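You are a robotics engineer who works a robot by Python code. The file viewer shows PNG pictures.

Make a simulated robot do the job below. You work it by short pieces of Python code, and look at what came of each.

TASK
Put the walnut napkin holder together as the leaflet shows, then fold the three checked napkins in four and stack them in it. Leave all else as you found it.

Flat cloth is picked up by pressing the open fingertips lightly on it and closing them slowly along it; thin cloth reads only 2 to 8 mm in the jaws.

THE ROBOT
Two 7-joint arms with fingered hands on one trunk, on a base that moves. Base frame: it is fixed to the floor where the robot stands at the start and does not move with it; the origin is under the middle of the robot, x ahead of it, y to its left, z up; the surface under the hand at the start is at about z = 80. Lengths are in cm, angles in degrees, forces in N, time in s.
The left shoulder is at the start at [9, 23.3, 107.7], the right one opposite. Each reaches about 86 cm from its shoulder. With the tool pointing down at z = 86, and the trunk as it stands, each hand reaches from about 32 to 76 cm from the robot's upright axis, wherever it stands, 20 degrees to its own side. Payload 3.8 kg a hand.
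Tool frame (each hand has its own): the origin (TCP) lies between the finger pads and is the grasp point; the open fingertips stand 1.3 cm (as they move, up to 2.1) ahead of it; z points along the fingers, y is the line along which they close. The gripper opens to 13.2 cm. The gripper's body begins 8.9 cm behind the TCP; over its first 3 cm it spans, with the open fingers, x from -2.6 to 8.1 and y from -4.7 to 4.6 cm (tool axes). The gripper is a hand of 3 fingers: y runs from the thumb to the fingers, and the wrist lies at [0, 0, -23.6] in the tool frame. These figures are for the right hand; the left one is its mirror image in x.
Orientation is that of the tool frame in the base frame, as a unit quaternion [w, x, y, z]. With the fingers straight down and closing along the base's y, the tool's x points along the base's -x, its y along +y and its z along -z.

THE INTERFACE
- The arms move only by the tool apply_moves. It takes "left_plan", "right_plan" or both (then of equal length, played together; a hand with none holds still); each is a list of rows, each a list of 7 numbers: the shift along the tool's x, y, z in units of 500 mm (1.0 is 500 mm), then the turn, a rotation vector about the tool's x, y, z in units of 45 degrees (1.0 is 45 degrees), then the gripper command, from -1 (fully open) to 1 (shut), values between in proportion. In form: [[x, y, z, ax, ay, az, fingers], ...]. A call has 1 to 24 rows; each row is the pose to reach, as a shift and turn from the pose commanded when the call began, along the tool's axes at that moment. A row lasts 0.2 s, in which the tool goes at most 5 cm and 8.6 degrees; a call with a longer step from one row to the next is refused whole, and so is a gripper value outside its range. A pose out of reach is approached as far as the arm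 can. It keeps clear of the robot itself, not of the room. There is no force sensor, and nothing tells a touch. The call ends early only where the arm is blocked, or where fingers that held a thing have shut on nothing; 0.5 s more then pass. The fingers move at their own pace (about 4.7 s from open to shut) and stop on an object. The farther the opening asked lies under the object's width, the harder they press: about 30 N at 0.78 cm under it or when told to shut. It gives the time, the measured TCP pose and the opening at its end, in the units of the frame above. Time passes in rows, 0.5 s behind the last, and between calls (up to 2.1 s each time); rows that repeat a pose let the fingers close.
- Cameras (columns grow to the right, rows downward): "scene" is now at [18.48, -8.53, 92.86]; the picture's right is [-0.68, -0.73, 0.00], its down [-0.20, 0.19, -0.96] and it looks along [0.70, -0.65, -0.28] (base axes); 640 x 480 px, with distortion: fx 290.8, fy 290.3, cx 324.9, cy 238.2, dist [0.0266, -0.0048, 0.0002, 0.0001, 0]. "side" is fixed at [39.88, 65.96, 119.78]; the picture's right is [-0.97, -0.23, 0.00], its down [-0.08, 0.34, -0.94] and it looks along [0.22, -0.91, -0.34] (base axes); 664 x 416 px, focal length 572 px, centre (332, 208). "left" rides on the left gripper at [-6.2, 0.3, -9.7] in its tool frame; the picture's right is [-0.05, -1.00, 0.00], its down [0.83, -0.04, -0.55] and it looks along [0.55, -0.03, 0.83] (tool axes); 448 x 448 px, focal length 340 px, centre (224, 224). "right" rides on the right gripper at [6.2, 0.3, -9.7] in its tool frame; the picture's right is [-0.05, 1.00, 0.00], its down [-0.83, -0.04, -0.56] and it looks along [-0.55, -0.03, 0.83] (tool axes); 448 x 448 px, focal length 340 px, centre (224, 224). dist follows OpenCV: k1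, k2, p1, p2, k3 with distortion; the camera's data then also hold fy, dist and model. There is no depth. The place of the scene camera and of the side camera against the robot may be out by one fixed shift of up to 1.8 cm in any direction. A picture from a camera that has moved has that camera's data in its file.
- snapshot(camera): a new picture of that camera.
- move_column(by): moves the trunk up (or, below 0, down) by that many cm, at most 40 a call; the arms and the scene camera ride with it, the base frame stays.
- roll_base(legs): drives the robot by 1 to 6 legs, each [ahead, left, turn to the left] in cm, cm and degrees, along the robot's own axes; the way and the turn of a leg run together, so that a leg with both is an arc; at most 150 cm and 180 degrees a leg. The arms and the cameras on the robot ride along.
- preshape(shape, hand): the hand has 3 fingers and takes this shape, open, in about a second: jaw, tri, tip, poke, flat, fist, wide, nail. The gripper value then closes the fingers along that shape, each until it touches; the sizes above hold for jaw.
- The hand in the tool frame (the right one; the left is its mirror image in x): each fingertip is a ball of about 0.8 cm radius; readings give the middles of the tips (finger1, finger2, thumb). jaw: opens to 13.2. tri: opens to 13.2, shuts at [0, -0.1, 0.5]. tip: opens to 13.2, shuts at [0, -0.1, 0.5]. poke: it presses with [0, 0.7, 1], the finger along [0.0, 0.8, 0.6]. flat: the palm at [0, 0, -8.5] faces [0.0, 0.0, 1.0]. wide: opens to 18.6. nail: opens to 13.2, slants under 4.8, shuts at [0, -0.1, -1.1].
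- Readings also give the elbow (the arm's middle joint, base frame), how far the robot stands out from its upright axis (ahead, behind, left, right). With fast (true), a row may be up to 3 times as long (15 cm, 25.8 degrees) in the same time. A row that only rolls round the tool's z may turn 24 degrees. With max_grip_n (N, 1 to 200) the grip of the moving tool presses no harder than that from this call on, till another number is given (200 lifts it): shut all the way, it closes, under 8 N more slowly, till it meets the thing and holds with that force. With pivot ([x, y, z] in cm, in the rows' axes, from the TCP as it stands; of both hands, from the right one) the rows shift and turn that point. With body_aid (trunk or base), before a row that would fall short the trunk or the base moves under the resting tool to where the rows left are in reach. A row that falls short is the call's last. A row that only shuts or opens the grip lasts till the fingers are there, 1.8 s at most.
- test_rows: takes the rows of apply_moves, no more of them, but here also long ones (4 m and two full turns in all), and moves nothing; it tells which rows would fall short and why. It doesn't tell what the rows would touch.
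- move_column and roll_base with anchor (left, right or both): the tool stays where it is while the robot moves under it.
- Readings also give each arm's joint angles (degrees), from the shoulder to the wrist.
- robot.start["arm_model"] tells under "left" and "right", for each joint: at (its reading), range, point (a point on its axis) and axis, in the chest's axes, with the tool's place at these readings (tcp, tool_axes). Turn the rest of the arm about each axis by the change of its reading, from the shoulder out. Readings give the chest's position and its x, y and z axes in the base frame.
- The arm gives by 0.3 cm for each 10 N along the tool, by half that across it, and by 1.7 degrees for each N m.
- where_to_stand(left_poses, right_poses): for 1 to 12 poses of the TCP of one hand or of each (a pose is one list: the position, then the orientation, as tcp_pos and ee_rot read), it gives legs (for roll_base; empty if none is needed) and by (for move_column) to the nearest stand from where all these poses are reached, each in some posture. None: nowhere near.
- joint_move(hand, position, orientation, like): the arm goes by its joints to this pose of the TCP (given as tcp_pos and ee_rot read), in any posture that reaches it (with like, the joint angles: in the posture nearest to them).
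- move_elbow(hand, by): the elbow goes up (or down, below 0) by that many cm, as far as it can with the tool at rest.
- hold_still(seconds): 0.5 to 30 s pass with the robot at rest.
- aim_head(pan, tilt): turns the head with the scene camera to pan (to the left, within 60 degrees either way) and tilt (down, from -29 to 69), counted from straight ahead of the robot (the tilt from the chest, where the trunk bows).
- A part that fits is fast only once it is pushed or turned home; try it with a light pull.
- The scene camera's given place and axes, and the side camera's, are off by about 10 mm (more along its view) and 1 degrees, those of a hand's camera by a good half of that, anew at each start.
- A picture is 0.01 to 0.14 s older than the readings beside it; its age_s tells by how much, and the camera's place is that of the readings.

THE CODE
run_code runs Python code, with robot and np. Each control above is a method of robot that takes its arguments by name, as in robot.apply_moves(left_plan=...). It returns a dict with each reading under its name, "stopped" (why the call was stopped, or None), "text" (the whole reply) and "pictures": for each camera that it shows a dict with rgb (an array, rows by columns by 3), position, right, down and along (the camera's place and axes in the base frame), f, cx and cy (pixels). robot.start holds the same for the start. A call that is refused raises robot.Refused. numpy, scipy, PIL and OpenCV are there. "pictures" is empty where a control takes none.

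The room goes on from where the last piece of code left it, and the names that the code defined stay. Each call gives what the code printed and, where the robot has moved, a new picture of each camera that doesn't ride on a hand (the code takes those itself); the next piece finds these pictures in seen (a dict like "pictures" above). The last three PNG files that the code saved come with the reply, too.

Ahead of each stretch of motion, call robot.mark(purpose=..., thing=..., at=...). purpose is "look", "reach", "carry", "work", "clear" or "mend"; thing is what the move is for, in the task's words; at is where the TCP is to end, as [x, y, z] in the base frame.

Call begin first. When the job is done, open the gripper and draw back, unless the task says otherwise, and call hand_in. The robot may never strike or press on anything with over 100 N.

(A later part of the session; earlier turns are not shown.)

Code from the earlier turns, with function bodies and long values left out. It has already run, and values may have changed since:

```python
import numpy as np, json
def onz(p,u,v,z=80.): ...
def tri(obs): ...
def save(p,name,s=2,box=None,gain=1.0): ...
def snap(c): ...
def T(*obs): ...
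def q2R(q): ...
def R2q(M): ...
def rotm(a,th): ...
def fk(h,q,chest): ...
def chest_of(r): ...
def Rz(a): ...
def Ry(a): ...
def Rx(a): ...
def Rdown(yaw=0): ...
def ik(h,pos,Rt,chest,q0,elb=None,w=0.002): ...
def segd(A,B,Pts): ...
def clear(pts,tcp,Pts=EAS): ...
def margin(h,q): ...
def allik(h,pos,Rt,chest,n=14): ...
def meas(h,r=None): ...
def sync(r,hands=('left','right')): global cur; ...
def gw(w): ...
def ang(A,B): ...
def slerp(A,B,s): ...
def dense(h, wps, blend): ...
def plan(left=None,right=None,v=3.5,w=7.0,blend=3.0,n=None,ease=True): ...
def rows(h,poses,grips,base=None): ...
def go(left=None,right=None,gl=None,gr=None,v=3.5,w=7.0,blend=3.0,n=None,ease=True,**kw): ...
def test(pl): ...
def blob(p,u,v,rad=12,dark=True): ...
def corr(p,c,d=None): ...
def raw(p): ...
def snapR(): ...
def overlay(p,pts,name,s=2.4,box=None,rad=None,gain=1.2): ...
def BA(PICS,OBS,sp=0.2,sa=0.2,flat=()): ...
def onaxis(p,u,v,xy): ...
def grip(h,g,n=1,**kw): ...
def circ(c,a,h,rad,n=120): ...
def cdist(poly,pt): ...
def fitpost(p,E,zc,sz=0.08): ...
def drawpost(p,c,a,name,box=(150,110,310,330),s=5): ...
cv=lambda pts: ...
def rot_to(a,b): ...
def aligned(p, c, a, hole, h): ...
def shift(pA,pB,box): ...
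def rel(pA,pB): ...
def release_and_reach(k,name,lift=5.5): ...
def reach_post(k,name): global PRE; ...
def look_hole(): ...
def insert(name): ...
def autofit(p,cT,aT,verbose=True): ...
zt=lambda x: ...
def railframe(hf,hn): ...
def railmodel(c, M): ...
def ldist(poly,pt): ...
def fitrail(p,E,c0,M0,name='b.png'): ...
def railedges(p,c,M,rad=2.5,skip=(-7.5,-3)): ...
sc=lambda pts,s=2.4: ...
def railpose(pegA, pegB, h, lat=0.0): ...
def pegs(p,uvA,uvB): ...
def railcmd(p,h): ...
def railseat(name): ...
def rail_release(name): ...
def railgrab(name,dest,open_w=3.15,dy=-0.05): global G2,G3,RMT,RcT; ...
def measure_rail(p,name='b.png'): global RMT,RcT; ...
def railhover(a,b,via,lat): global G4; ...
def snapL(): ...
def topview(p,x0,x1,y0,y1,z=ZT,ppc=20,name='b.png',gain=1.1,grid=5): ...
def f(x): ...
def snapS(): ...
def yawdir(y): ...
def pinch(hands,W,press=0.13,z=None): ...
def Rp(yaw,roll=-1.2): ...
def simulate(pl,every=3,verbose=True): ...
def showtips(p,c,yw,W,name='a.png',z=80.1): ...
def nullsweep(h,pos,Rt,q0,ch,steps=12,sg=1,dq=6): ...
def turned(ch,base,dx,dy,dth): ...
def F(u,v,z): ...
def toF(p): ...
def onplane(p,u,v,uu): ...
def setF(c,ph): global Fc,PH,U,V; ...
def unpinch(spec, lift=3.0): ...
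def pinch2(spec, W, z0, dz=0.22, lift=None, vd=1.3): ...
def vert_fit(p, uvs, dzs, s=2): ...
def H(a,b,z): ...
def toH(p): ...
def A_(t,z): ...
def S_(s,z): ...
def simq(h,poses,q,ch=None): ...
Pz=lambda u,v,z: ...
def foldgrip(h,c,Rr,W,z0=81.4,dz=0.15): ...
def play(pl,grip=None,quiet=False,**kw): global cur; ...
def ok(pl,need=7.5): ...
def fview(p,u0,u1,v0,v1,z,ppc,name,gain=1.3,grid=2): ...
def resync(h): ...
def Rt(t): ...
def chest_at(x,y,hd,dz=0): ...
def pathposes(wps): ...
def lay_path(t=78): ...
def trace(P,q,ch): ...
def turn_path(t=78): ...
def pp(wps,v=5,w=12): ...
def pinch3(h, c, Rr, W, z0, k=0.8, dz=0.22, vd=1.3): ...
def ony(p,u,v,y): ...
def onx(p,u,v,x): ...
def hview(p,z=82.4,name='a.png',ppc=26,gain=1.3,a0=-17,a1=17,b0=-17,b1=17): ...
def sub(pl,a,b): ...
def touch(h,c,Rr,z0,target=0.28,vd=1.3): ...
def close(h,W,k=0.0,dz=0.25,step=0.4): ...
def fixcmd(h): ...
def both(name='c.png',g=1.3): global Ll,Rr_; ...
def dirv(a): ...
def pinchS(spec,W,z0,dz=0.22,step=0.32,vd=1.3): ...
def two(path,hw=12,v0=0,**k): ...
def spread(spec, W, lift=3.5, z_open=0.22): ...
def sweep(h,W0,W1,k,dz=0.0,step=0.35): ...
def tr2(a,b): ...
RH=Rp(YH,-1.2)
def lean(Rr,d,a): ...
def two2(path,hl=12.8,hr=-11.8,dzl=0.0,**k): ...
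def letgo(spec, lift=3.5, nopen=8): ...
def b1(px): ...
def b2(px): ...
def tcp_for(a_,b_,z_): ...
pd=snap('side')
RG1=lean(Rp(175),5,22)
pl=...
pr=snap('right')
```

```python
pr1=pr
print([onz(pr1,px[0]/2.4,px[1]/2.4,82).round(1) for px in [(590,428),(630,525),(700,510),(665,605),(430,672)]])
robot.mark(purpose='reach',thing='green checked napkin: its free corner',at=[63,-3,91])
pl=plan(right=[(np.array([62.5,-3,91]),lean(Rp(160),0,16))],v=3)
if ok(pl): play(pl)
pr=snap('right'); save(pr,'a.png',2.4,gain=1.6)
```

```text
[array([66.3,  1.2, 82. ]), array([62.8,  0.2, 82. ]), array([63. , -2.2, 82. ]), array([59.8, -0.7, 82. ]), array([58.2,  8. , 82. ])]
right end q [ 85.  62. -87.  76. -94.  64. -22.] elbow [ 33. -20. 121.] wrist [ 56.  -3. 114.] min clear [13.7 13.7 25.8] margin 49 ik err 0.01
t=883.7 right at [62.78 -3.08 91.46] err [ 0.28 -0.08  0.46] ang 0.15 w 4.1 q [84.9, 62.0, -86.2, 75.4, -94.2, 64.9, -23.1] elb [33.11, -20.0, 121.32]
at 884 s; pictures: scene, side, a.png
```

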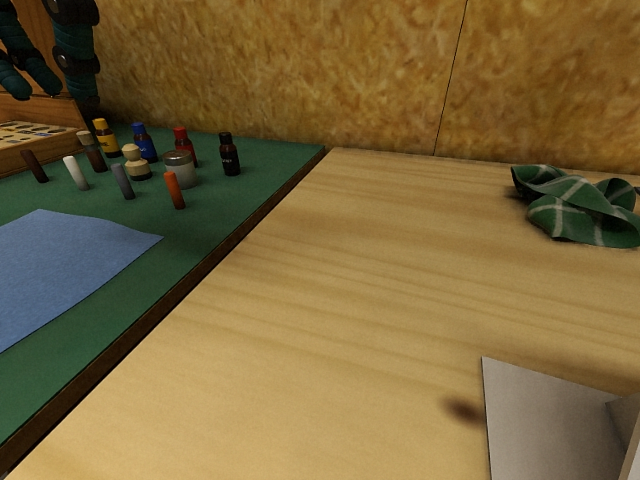

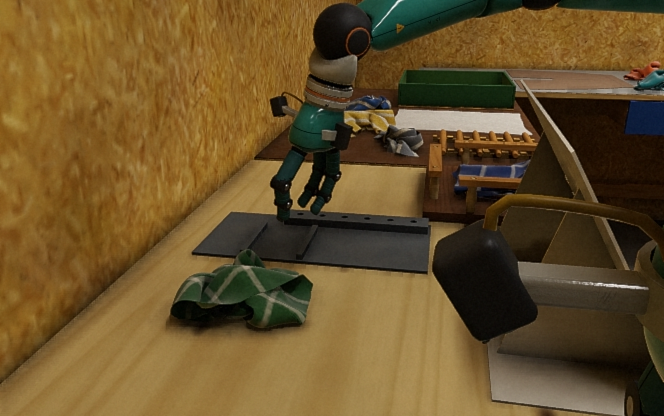

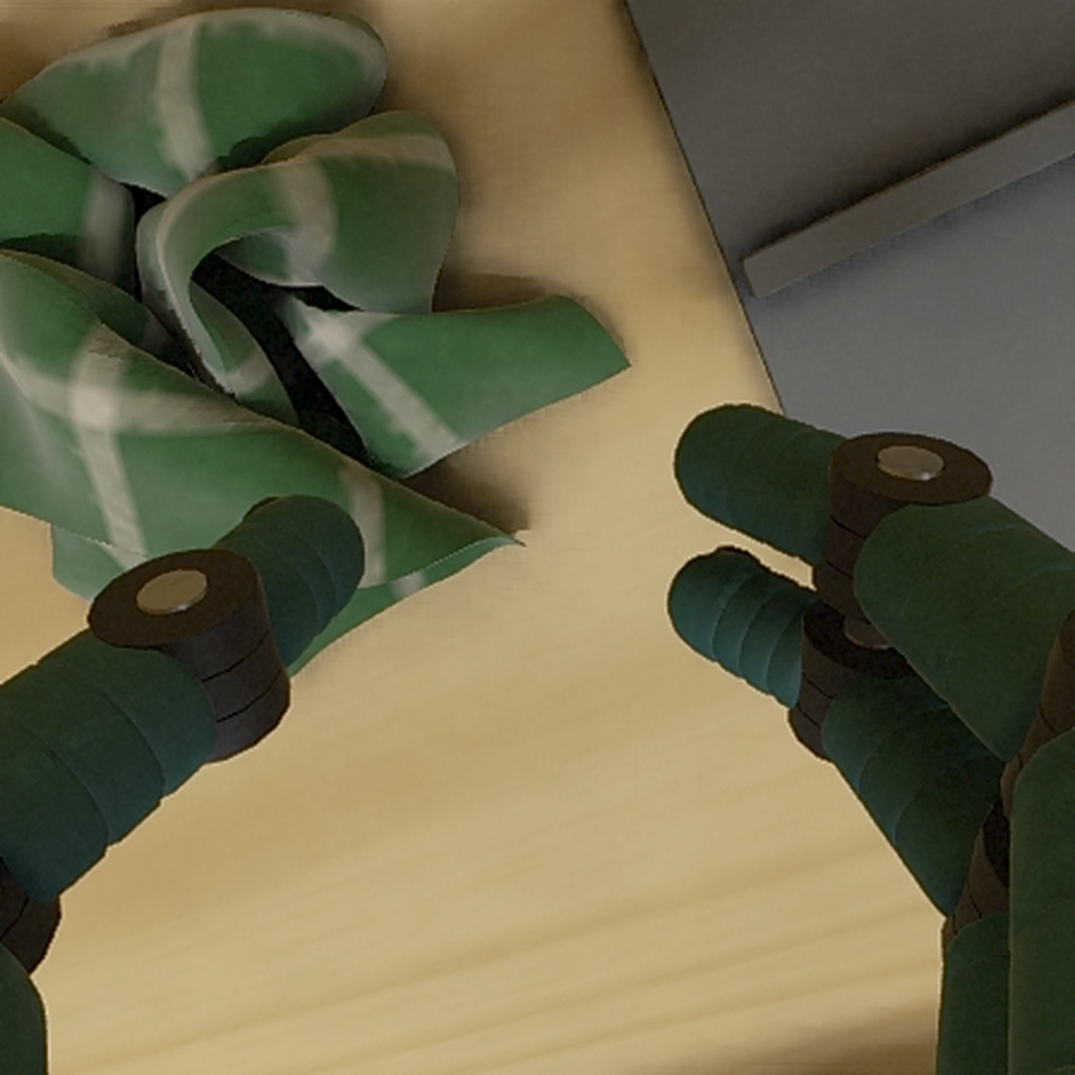

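```python
for nm,p1,p2 in [('cross',(590,428),(330,335)),('line/edge',(630,526),(447,449)),('edge end',(592,540),(405,478)),('near point',(665,606),(524,543)),('top cross',(440,432),(95,405)),('swirl line',(640,365),(312,240))]:
    X_,e_=tri([(pr1,p1[0]/2.4,p1[1]/2.4),(pr,p2[0]/2.4,p2[1]/2.4)]); print(nm,X_.round(1),e_)
for px in [(630,365),(560,295),(440,312)]: print(px,[onz(pr,px[0]/2.4,px[1]/2.4,z).round(1) for z in (80.5,82,83.5)])
print('tray edge',[onz(pr,px[0]/2.4,px[1]/2.4,80.6).round(1) for px in [(625,0),(780,410)]], 'rib',onz(pr,745/2.4,262/2.4,81.6).round(1))
pd=snap('side'); save(pd,'a.png',8,box=(220,235,330,310),gain=1.6)
```

```text
cross [66.5  1.1 84. ] [0.09, 0.09]
line/edge [62.9  0.2 82.3] [0.09, 0.09]
edge end [62.6  1.5 82.4] [0.1, 0.1]
near point [59.9 -0.7 82.3] [0.04, 0.04]
top cross [67.   5.4 86.7] [0.01, 0.01]
swirl line [68.1 -0.4 86.9] [0.03, 0.03]
(630, 365) [array([63. , -4.8, 80.5]), array([63.2, -4.9, 82. ]), array([63.4, -4.9, 83.5])]
(560, 295) [array([65.4, -3.8, 80.5]), array([65.4, -3.9, 82. ]), array([65.4, -4. , 83.5])]
(440, 312) [array([66.2, -0.7, 80.5]), array([66.1, -1. , 82. ]), array([66.1, -1.3, 83.5])]
tray edge [array([70.8, -7.6, 80.6]), array([60.5, -8. , 80.6])] rib [64.4 -8.2 81.6]
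at 884 s; pictures: a.png
```

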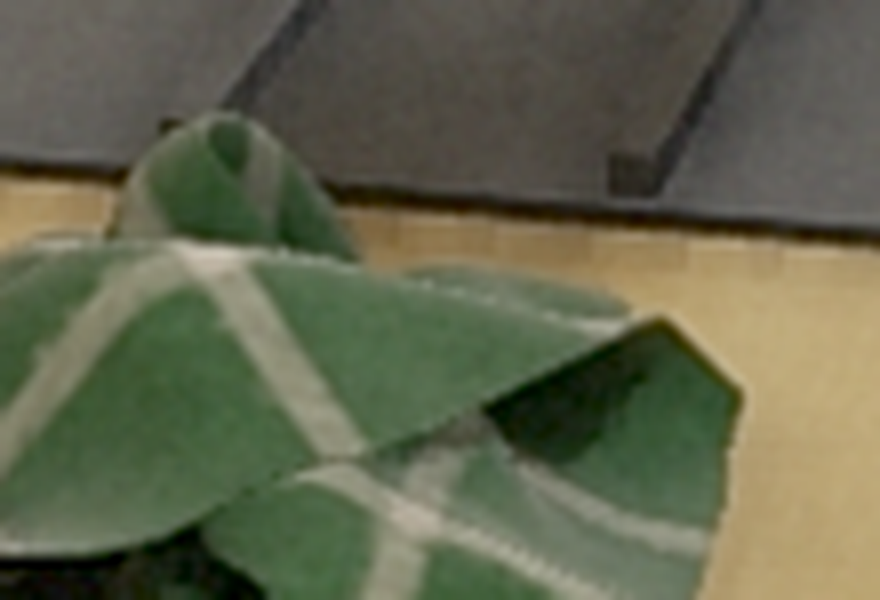

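```python
RG2=lean(Rp(97),0,13); cE=np.array([64.1,-2.8,0])
robot.mark(purpose='reach',thing='green checked napkin: its free corner',at=[64.3,-2.8,81.7])
pl=plan(right=[(np.array([63.2,-3.2,87.5]),RG2),(np.r_[cE[:2],81.75],RG2)],v=1.7,w=8,blend=1.5)
good=ok(pl)
if not good:
    r=robot.move_elbow(hand='right',by=2.5); cur=r; print(r['stopped'],r['right_elbow']); good=ok(pl)
if good:
    play(pl,{'right':gw(4.0)}); p,Rr=meas('right'); print((p+np.array(cur['right_fingertips'])@Rr.T).round(1))
pr=snap('right'); save(pr,'a.png',2,gain=1.6)
```

```text
right end q [ 77.  51. -85.  57. -92.  60.  30.] elbow [ 34. -16. 115.] wrist [ 59.  -3. 105.] min clear [ 8.   8.2 25.9] margin 50 ik err 0.01
t=886.8 right at [64.45 -2.78 82.14] err [0.35 0.02 0.39] ang 0.21 w 3.95 q [77.6, 50.8, -86.2, 56.9, -90.8, 59.7, 29.8] elb [34.59, -15.8, 115.39]
[[61.9 -4.4 81.1]
 [61.7 -2.  81. ]
 [67.5 -2.4 82.4]]
at 887 s; pictures: scene, side, a.png
```

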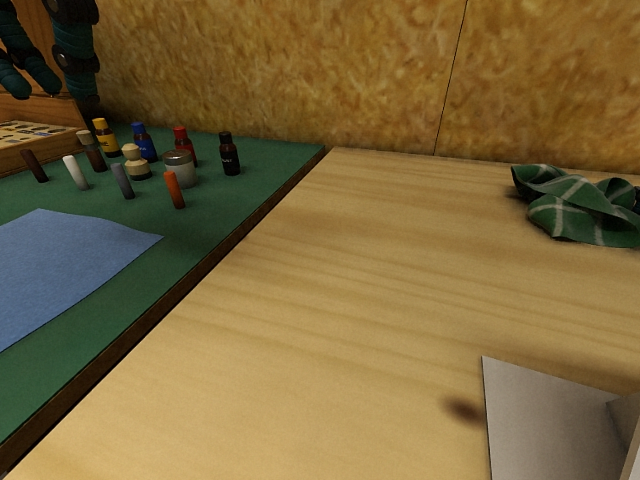

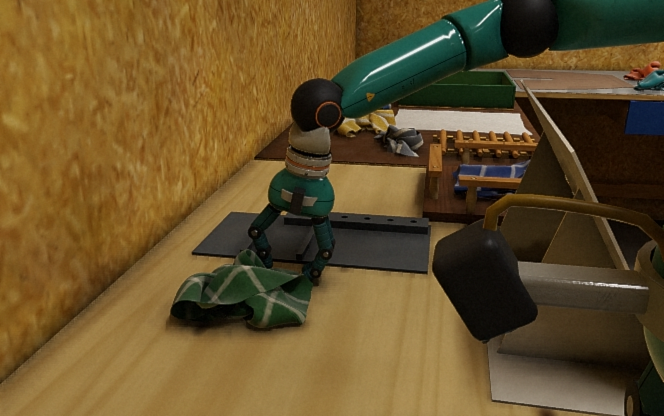

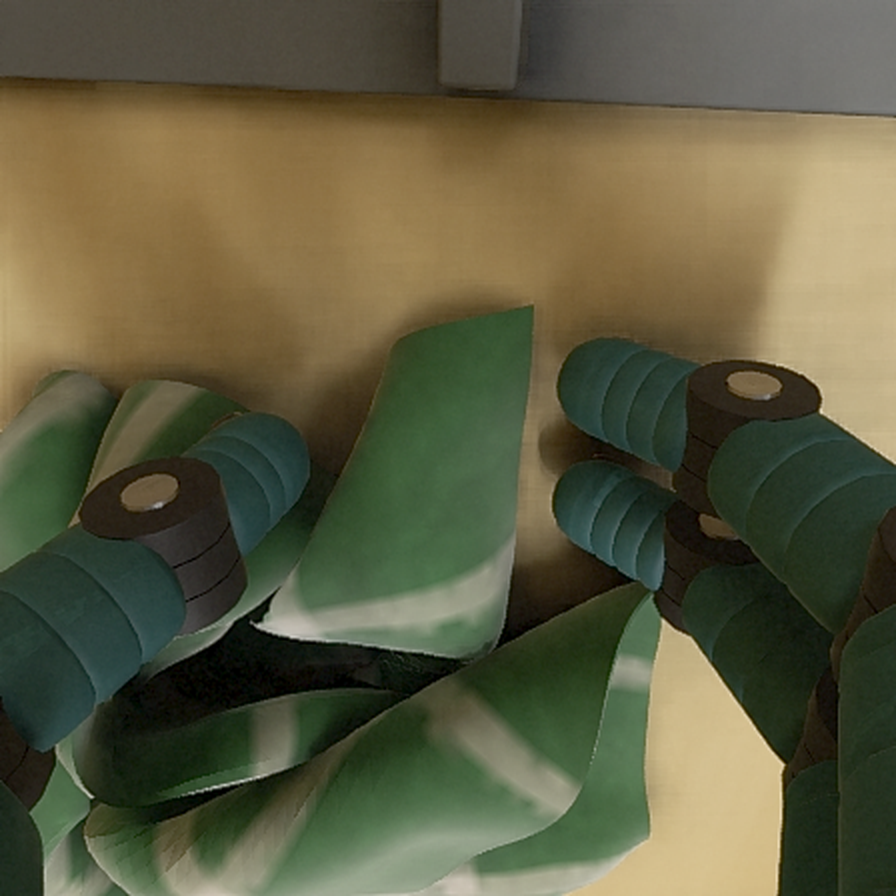

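```python
pr2=pr
# the previous view was overwritten; use the rays kept from it
print('tip',[onz(pr2,533/2,305/2,z).round(1) for z in (80.5,81.2,82,83)])
print('crest end',[onz(pr2,400/2,340/2,z).round(1) for z in (80.5,81.2,82,83)])
print('line/edge',[onz(pr2,512/2,570/2,z).round(1) for z in (81.5,82.3,83)])
X_,e_=tri([(pr1,630/2.4,526/2.4),(pr2,512/2,572/2)]); print(X_,e_)
```

```text
tip [array([63.4, -4.7, 80.5]), array([63.4, -4.9, 81.2]), array([63.4, -5.3, 82. ]), array([63.3, -5.6, 83. ])]
crest end [array([65.8, -3.6, 80.5]), array([65.6, -4. , 81.2]), array([65.4, -4.3, 82. ]), array([65.1, -4.8, 83. ])]
line/edge [array([63. ,  0.6, 81.5]), array([63. , -0.2, 82.3]), array([63. , -0.8, 83. ])]
[62.89  0.18 82.01] [0.12, 0.12]
at 887 s; pictures: none, as the robot has not moved
```

```python
RG3=lean(Rp(97),0,6)
pl=plan(right=[(np.array([64.15,-2.6,81.5]),RG3)],v=1,w=3.5)
if ok(pl,7.0):
    play(pl,quiet=True); r=close('right',4.0,k=0,dz=0.35,step=0.4)
pr=snap('right'); save(pr,'a.png',2,gain=1.6)
```

```text
right end q [ 78.  44. -84.  42. -84.  67.  20.] elbow [ 35. -12. 114.] wrist [ 62.  -3. 105.] min clear [ 7.2  7.7 28.9] margin 40 ik err 0.0
t=890.9 right at [64.46 -2.65 81.57] err [ 0.31 -0.05  0.42] ang 0.1 w 0.62 q [77.9, 43.1, -84.0, 40.5, -84.2, 67.7, 18.4] elb [35.41, -11.82, 113.89]
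[[1.19, 0.7, 0.26], [-1.2, 0.77, 0.4], [-0.02, -0.47, -0.02]]
at 891 s; pictures: scene, side, a.png
```

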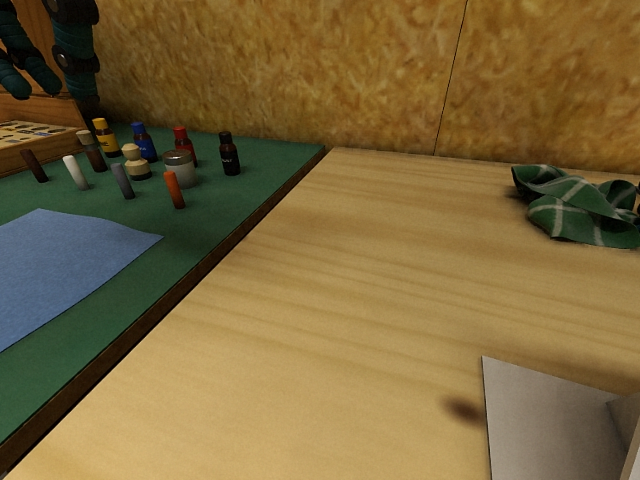

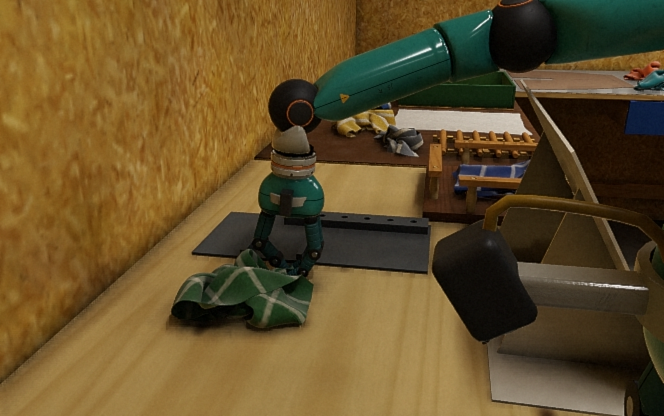

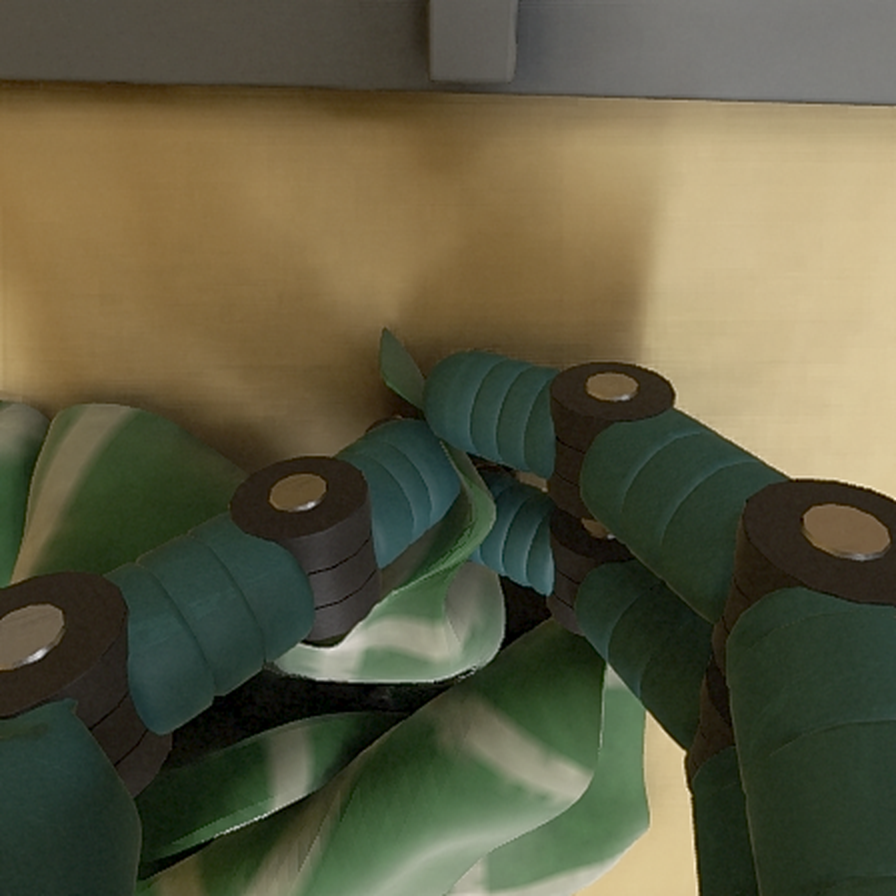

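```python
robot.mark(purpose='work',thing='green checked napkin: lift by one corner to open it',at=[44,30,120])
pl=plan(right=[(np.array([63.5,-2,90.]),lean(Rp(97),0,8)),(np.array([59,6,107.]),lean(Rp(100),10,10)),(np.array([51,20,118.]),lean(Rp(103),30,12)),(np.array([45,30,121.]),lean(Rp(103),45,14))],v=3.0,blend=4)
if ok(pl,7.0): play(pl)
ps=snap('scene'); pd=snap('side'); pr=snap('right'); save(ps,'a.png',2.6,box=(200,0,600,330),gain=1.6); save(pr,'b.png',2,gain=1.5)
```

```text
right end q [120.  35. -73.  70. -73.  93.  63.] elbow [ 32.  -1. 136.] wrist [ 41.  26. 144.] min clear [ 7.9  8.5 22.8] margin 22 ik err 0.0
t=895.8 right at [ 45.07  29.99 121.3 ] err [ 0.07 -0.01  0.3 ] ang 0.27 w 0.57 q [119.6, 34.9, -72.8, 69.7, -73.1, 93.3, 63.1] elb [32.4, -1.0, 135.71]
at 897 s; pictures: scene, side, a.png, b.png
```

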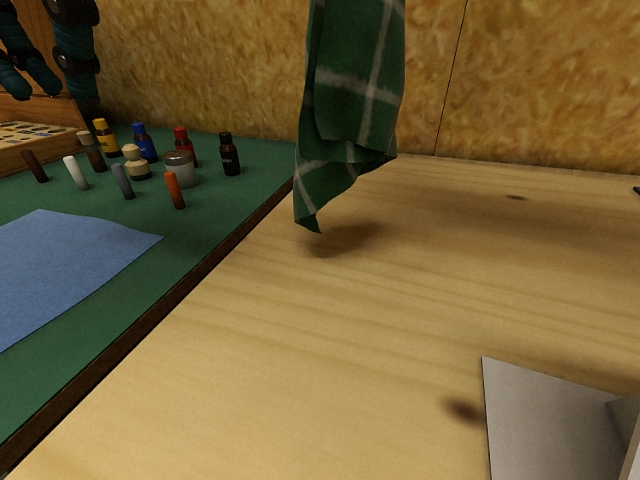

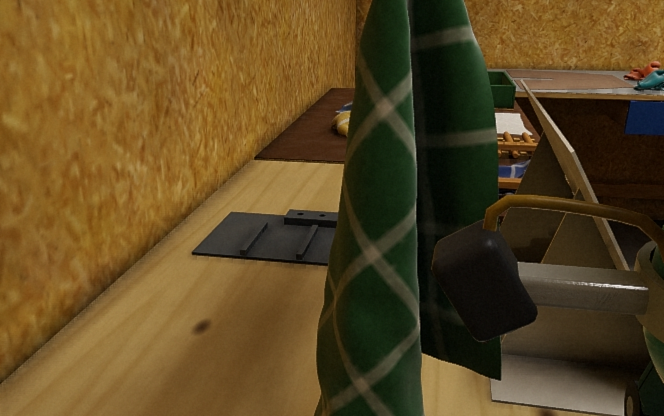

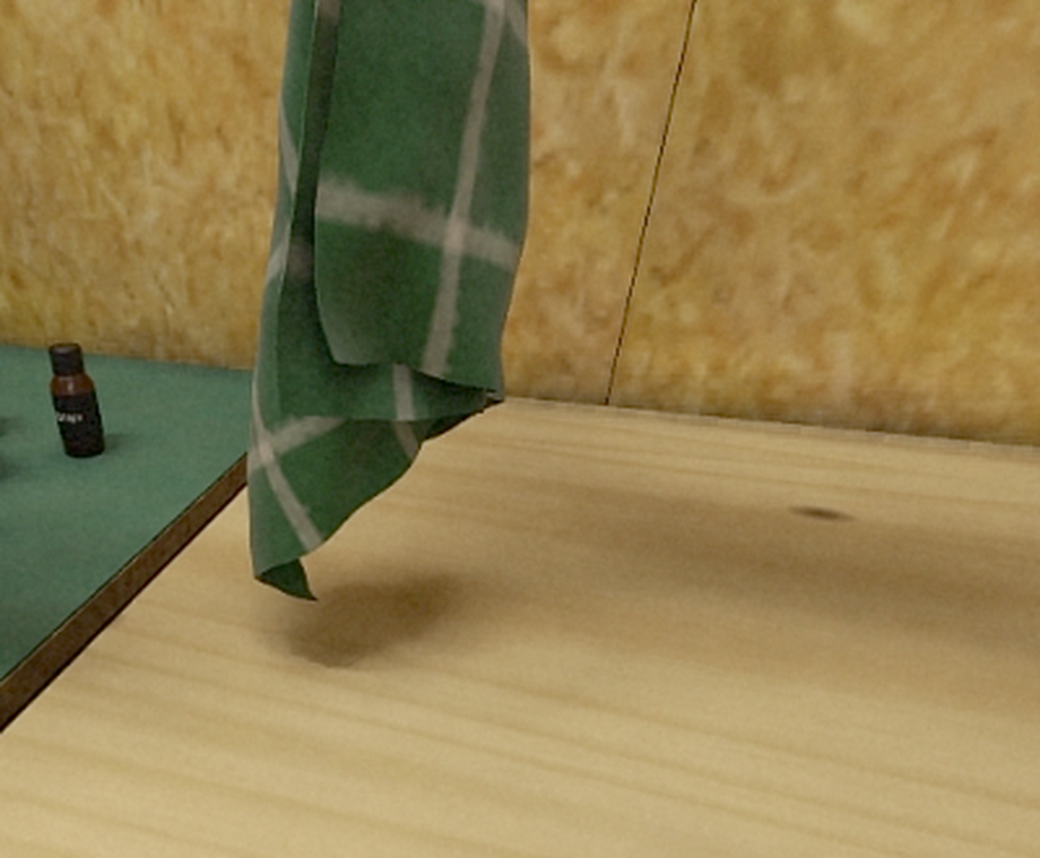

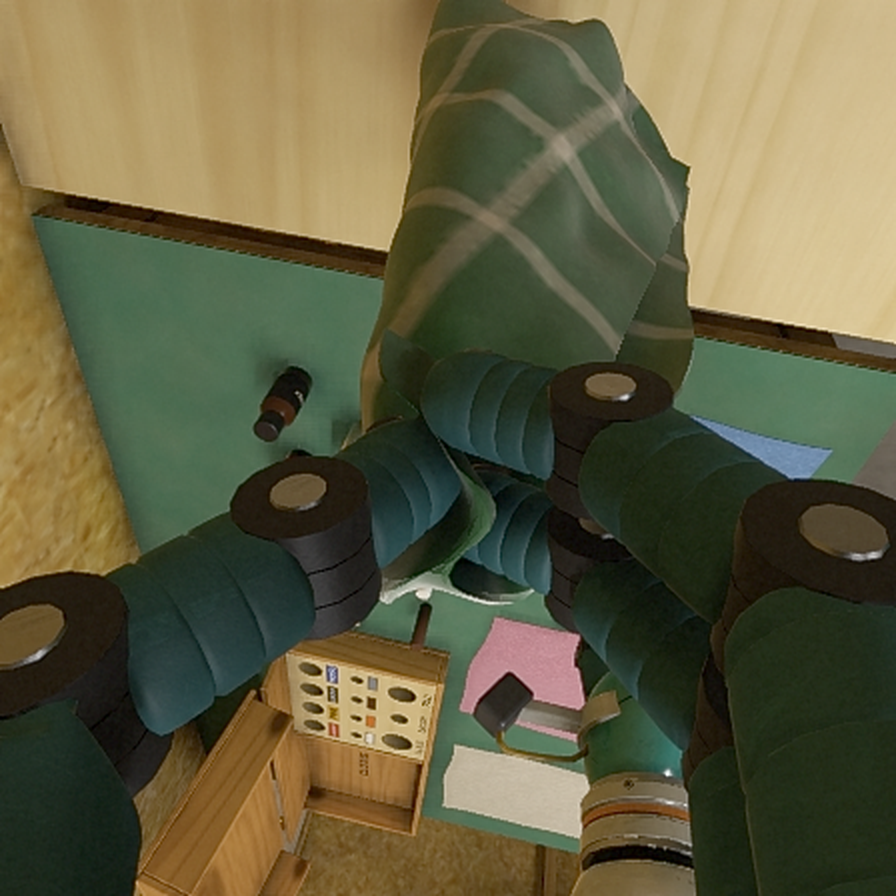

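```python
ps=snap('scene'); pd=snap('side'); pr=snap('right')
save(ps,'a.png',5,box=(270,60,420,250),gain=1.9); save(pr,'b.png',5,box=(180,0,370,200),gain=1.6); save(pd,'c.png',2.4,box=(290,0,560,416),gain=1.9)
```

```text
at 899 s; pictures: a.png, b.png, c.png
```

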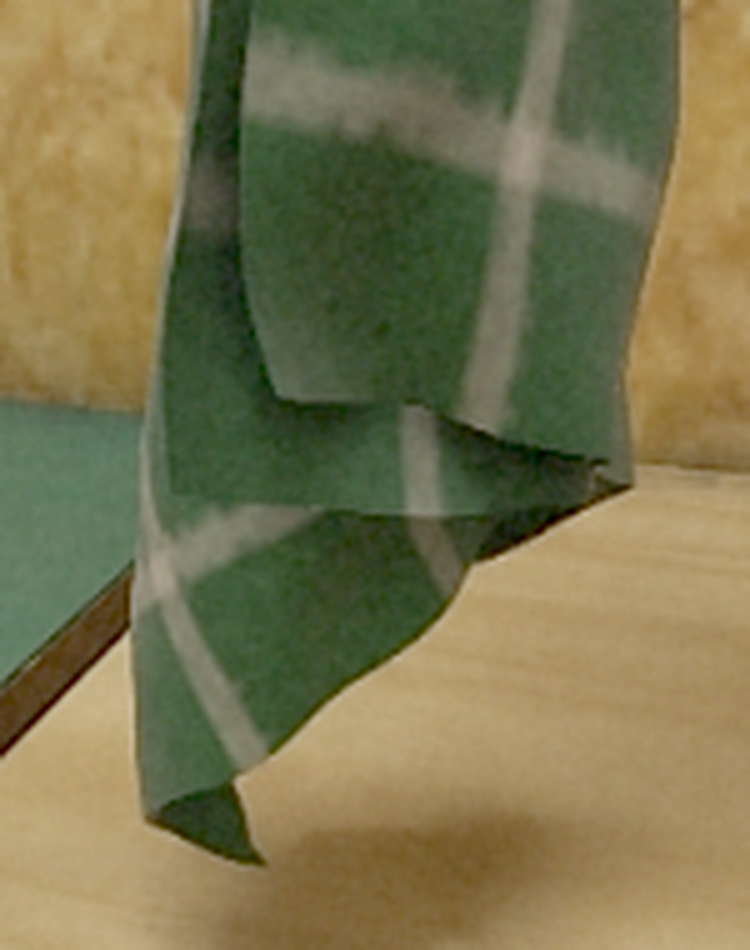

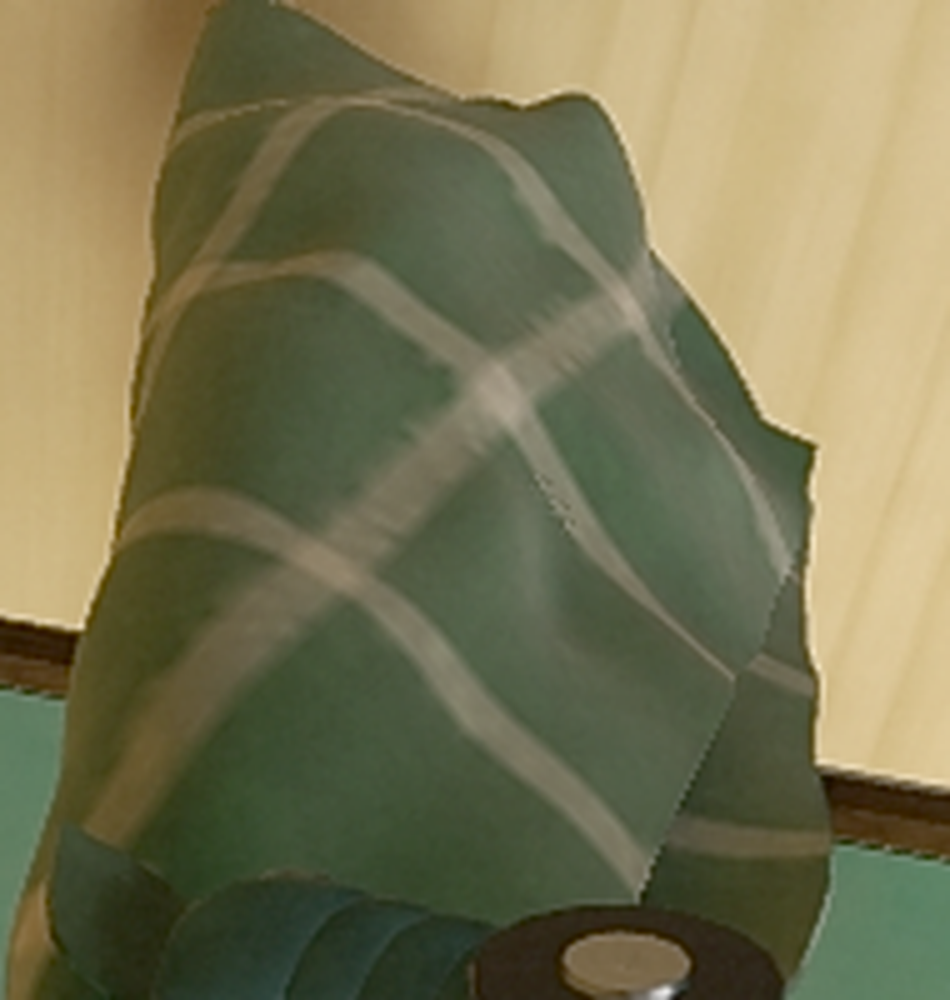

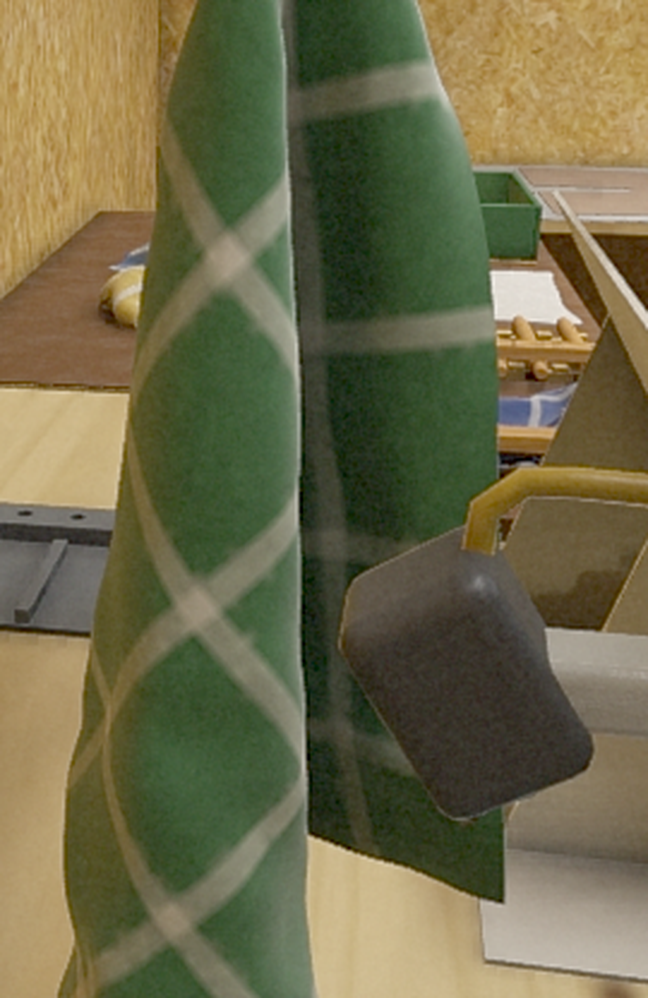

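```python
print('P2',tri([(ps,270+170/5,60+493/5),(pd,290+503/2.4,902/2.4)]),'P1',tri([(ps,270+278/5,60+400/5),(pr,180+815/5,445/5)]))
robot.mark(purpose='work',thing='green checked napkin: trail it out on the table',at=[54,4,87])
pl=plan(right=[(np.array([50,30,113.5]),lean(Rp(103),40,13)),(np.array([51,26,108.]),lean(Rp(103),35,9)),(np.array([53,14,96.]),Rp(100)),(np.array([54,4,87.]),Rp(95))],v=2.2,blend=2.5)
if ok(pl): play(pl)
ps=snap('scene'); pd=snap('side'); save(ps,'a.png',2.8,box=(260,130,640,360),gain=1.6)
```

```text
P2 (array([36.46, 33.1 , 96.61]), [0.08, 0.08]) P1 (array([38.09, 32.3 , 97.6 ]), [0.17, 0.17])
right end q [ 84.  54. -87.  77. -85.  74.  47.] elbow [ 35. -17. 119.] wrist [ 54.   4. 111.] min clear [11.8 12.1 21.2] margin 23 ik err 0.01
t=904.5 right at [54.28  3.94 87.41] err [ 0.28 -0.06  0.41] ang 0.24 w 0.57 q [84.5, 54.6, -87.0, 77.0, -83.9, 73.7, 46.0] elb [34.71, -16.51, 119.5]
at 905 s; pictures: scene, side, a.png
```

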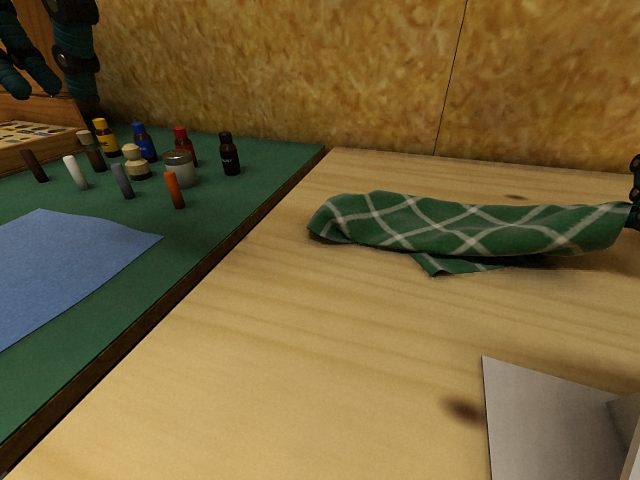

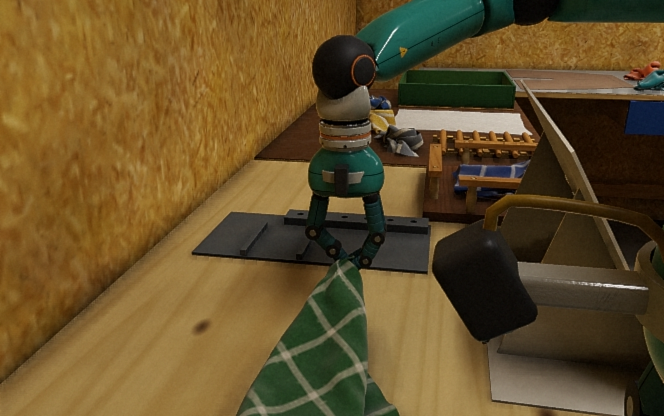

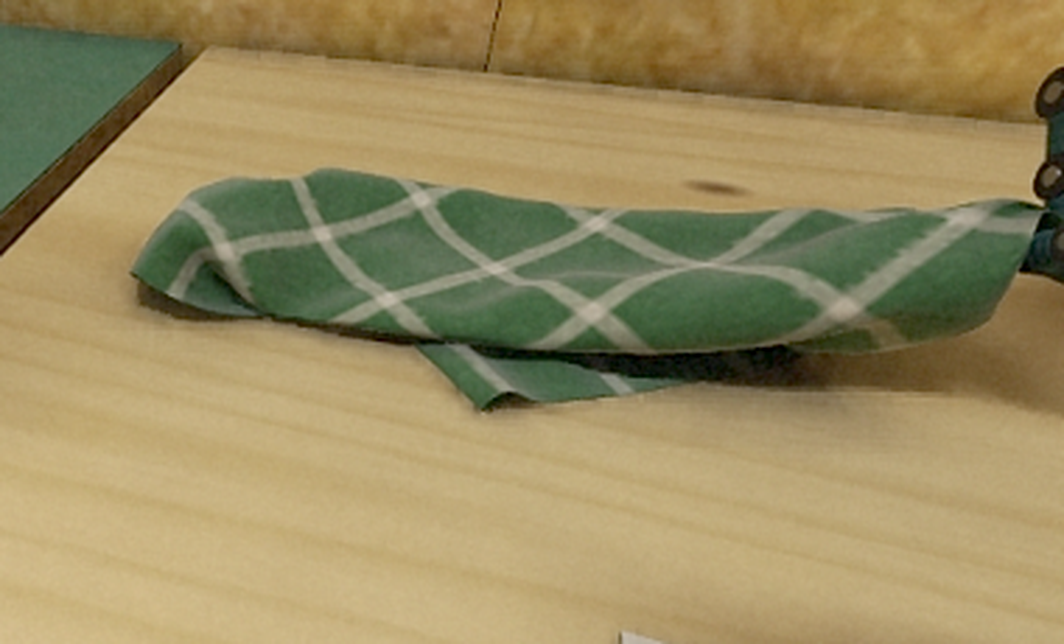

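```python
print(onz(ps,432,276,80.3))
robot.mark(purpose='reach',thing='green checked napkin: second corner',at=[47,25,81.2])
pl=plan(left=[(np.array([41,38,96.]),Rp(0)),(np.array([47,26.5,91]),Rp(-5))],v=3.5)
if ok(pl): play(pl,{'left':gw(4.2)})
pf=snap('left'); save(pf,'a.png',2.2,gain=1.3); topview(pf,36,60,12,40,80.4,34,'b.png',1.2,2)
```

```text
[46.31 21.83 80.3 ]
left end q [ 94.  22. -82.  66. -88.  82. -45.] elbow [ 26.  46. 119.] wrist [ 47.  26. 115.] min clear [33.4 20.2 19.2] margin 30 ik err 0.0
t=907.3 left at [46.88 26.49 91.14] err [-0.12 -0.01  0.14] ang 0.2 w 4.15 q [94.1, 21.7, -81.7, 65.6, -88.2, 82.5, -45.0] elb [25.6, 46.5, 119.1]
at 907 s; pictures: scene, side, a.png, b.png
```

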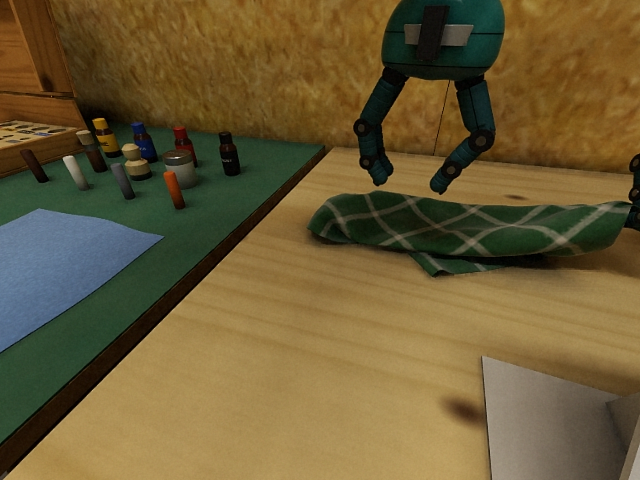

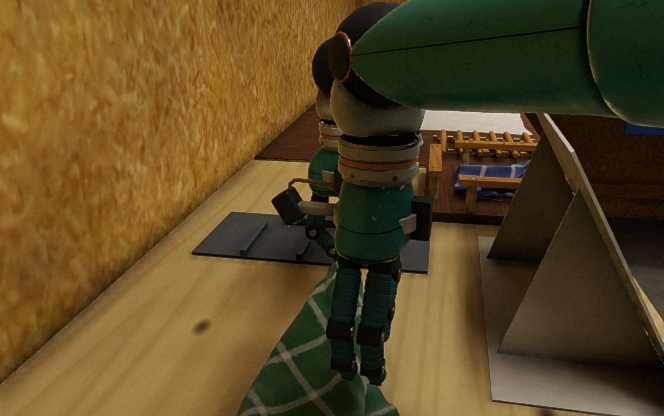

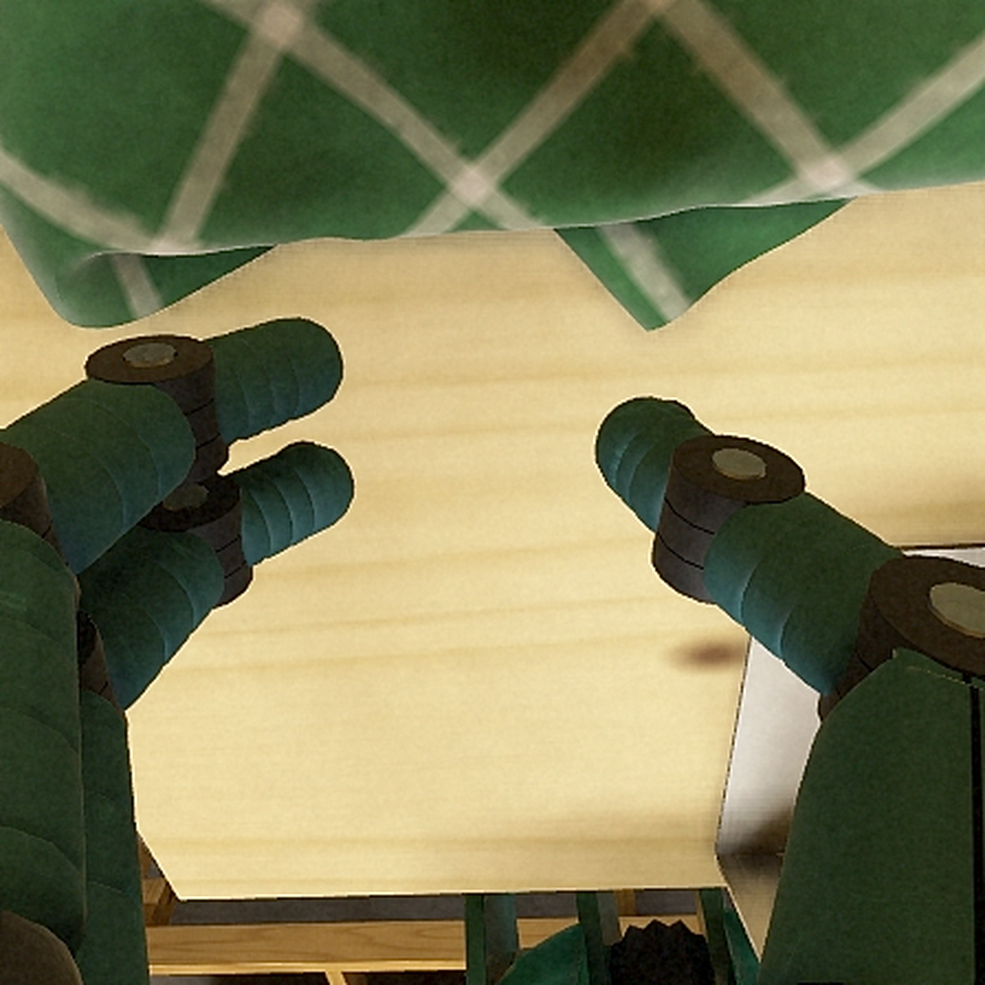

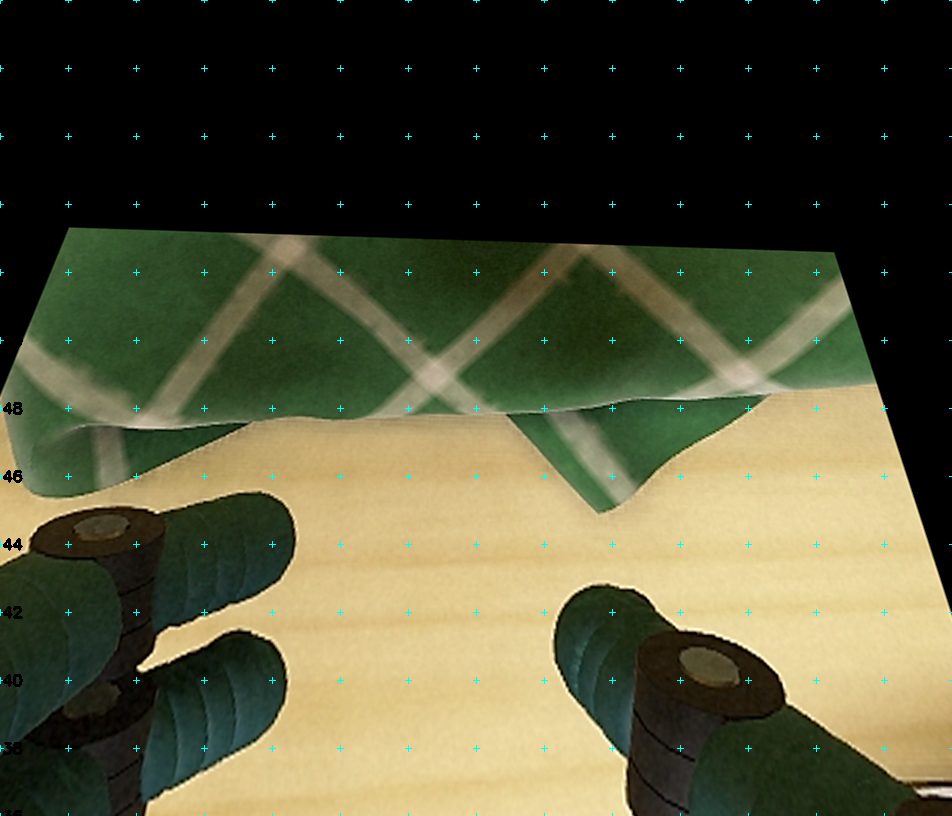

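```python
robot.mark(purpose='work',thing='green checked napkin: draw the roll off its corner',at=[64.5,3,90])
pl=plan(right=[(np.array([58,8,91.]),lean(Rp(105),10,6)),(np.array([63,9,91.]),lean(Rp(118),10,16)),(np.array([64.5,4,90.]),lean(Rp(120),5,17))],v=1.8,blend=2)
if ok(pl): play(pl)
pf=snap('left'); ps=snap('scene'); save(pf,'a.png',2,gain=1.3); save(ps,'b.png',2.8,box=(260,120,640,350),gain=1.6)
```

```text
right end q [ 86.  51. -87.  66. -94.  64.  18.] elbow [ 35. -14. 120.] wrist [ 58.   4. 113.] min clear [12.1 12.5 23.6] margin 41 ik err 0.01
t=909.8 right at [64.75  3.98 90.42] err [ 0.25 -0.02  0.42] ang 0.28 w 0.57 q [86.3, 51.2, -86.0, 66.0, -93.9, 64.3, 18.1] elb [35.3, -14.39, 119.8]
at 910 s; pictures: scene, side, a.png, b.png
```

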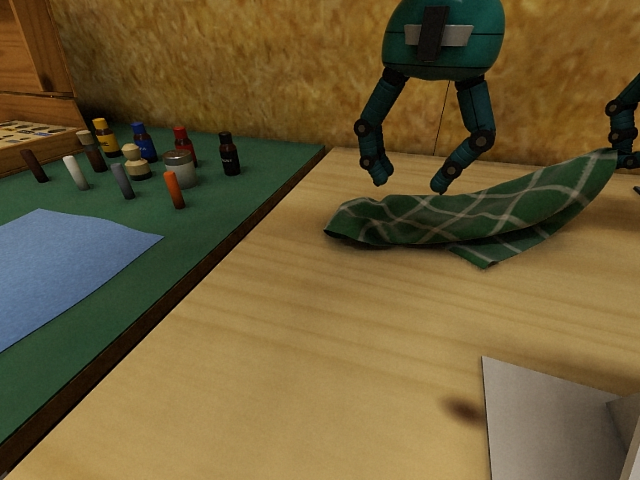

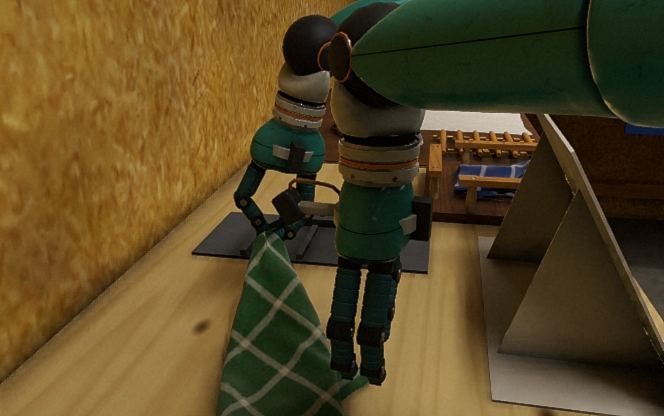

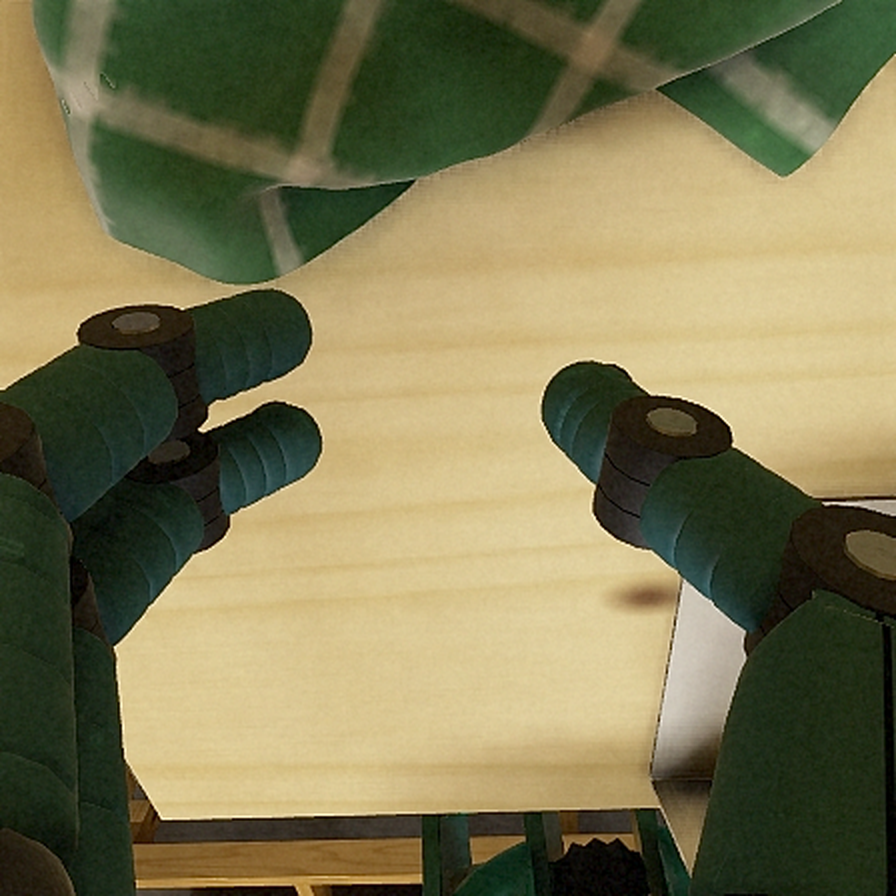

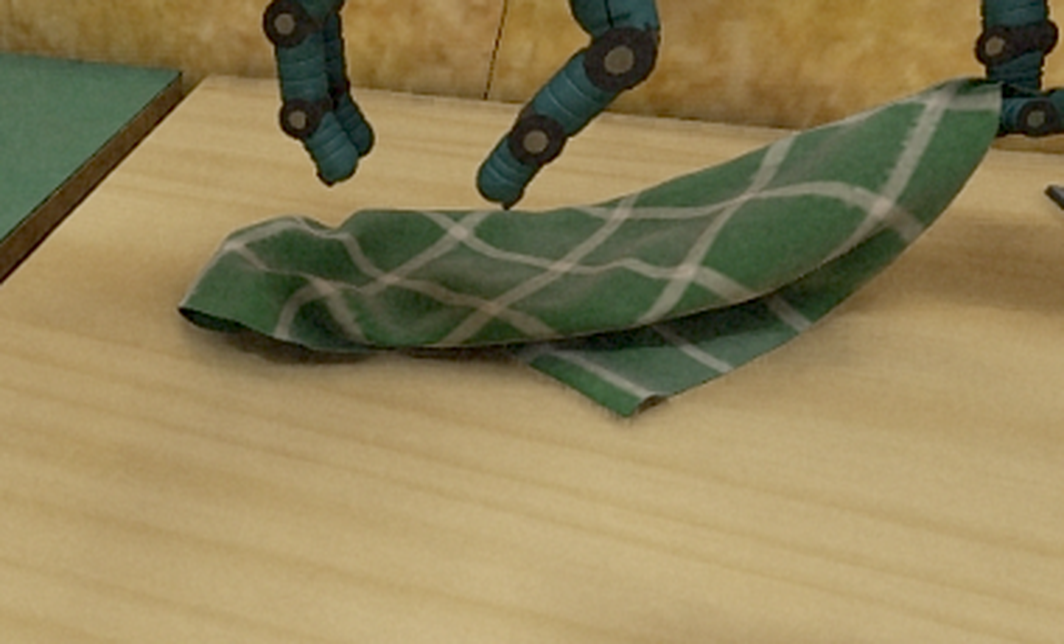

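```python
robot.mark(purpose='mend',thing='green checked napkin: lift it again to free the corner',at=[44,29,113])
pl=plan(right=[(np.array([61,9,99.]),lean(Rp(112),10,15)),(np.array([53,19,109.]),lean(Rp(100),25,12)),(np.array([45,29,113.]),lean(Rp(85),40,10))],left=[(np.array([41,36,95.]),Rp(0)),(np.array([33,49,99.]),Rp(10)),(np.array([31,52,100.]),Rp(10))],v=3.0,blend=4)
print([round(np.linalg.norm(a[0]-b[0]),1) for a,b in zip(pl['left'],pl['right'])])
if ok(pl): play(pl)
ps=snap('scene'); pd=snap('side'); pr=snap('right'); save(ps,'a.png',3,box=(240,20,520,310),gain=1.8); save(pr,'b.png',2,gain=1.5)
```

```text
[np.float64(28.8), np.float64(29.3), np.float64(30.0), np.float64(30.5), np.float64(30.8), np.float64(30.9), np.float64(31.1), np.float64(31.4), np.float64(31.6), np.float64(31.5), np.float64(31.2), np.float64(30.8), np.float64(30.3), np.float64(30.0), np.float64(29.9)]
left end q [ 89.  77. -77. 113. -81.  85. -37.] elbow [  7.  69. 126.] wrist [ 31.  52. 124.] min clear [34.8 20.5 19.3] margin 30 ik err 0.01
right end q [113.  36. -77.  77. -75.  88.  84.] elbow [ 34.  -2. 132.] wrist [ 42.  26. 136.] min clear [12.9 13.5 20. ] margin 27 ik err 0.0
t=914.1 left at [ 31.23  51.97 100.14] err [ 0.23 -0.03  0.14] ang 0.38 w 4.15 q [89.6, 76.9, -76.7, 113.1, -81.1, 85.3, -37.7] elb [7.4, 69.31, 126.21]
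t=914.1 right at [ 45.15  28.97 113.3 ] err [ 0.15 -0.03  0.3 ] ang 0.61 w 0.55 q [114.8, 35.8, -78.7, 76.5, -73.5, 87.6, 82.8] elb [33.8, -2.0, 132.99]
at 915 s; pictures: scene, side, a.png, b.png
```

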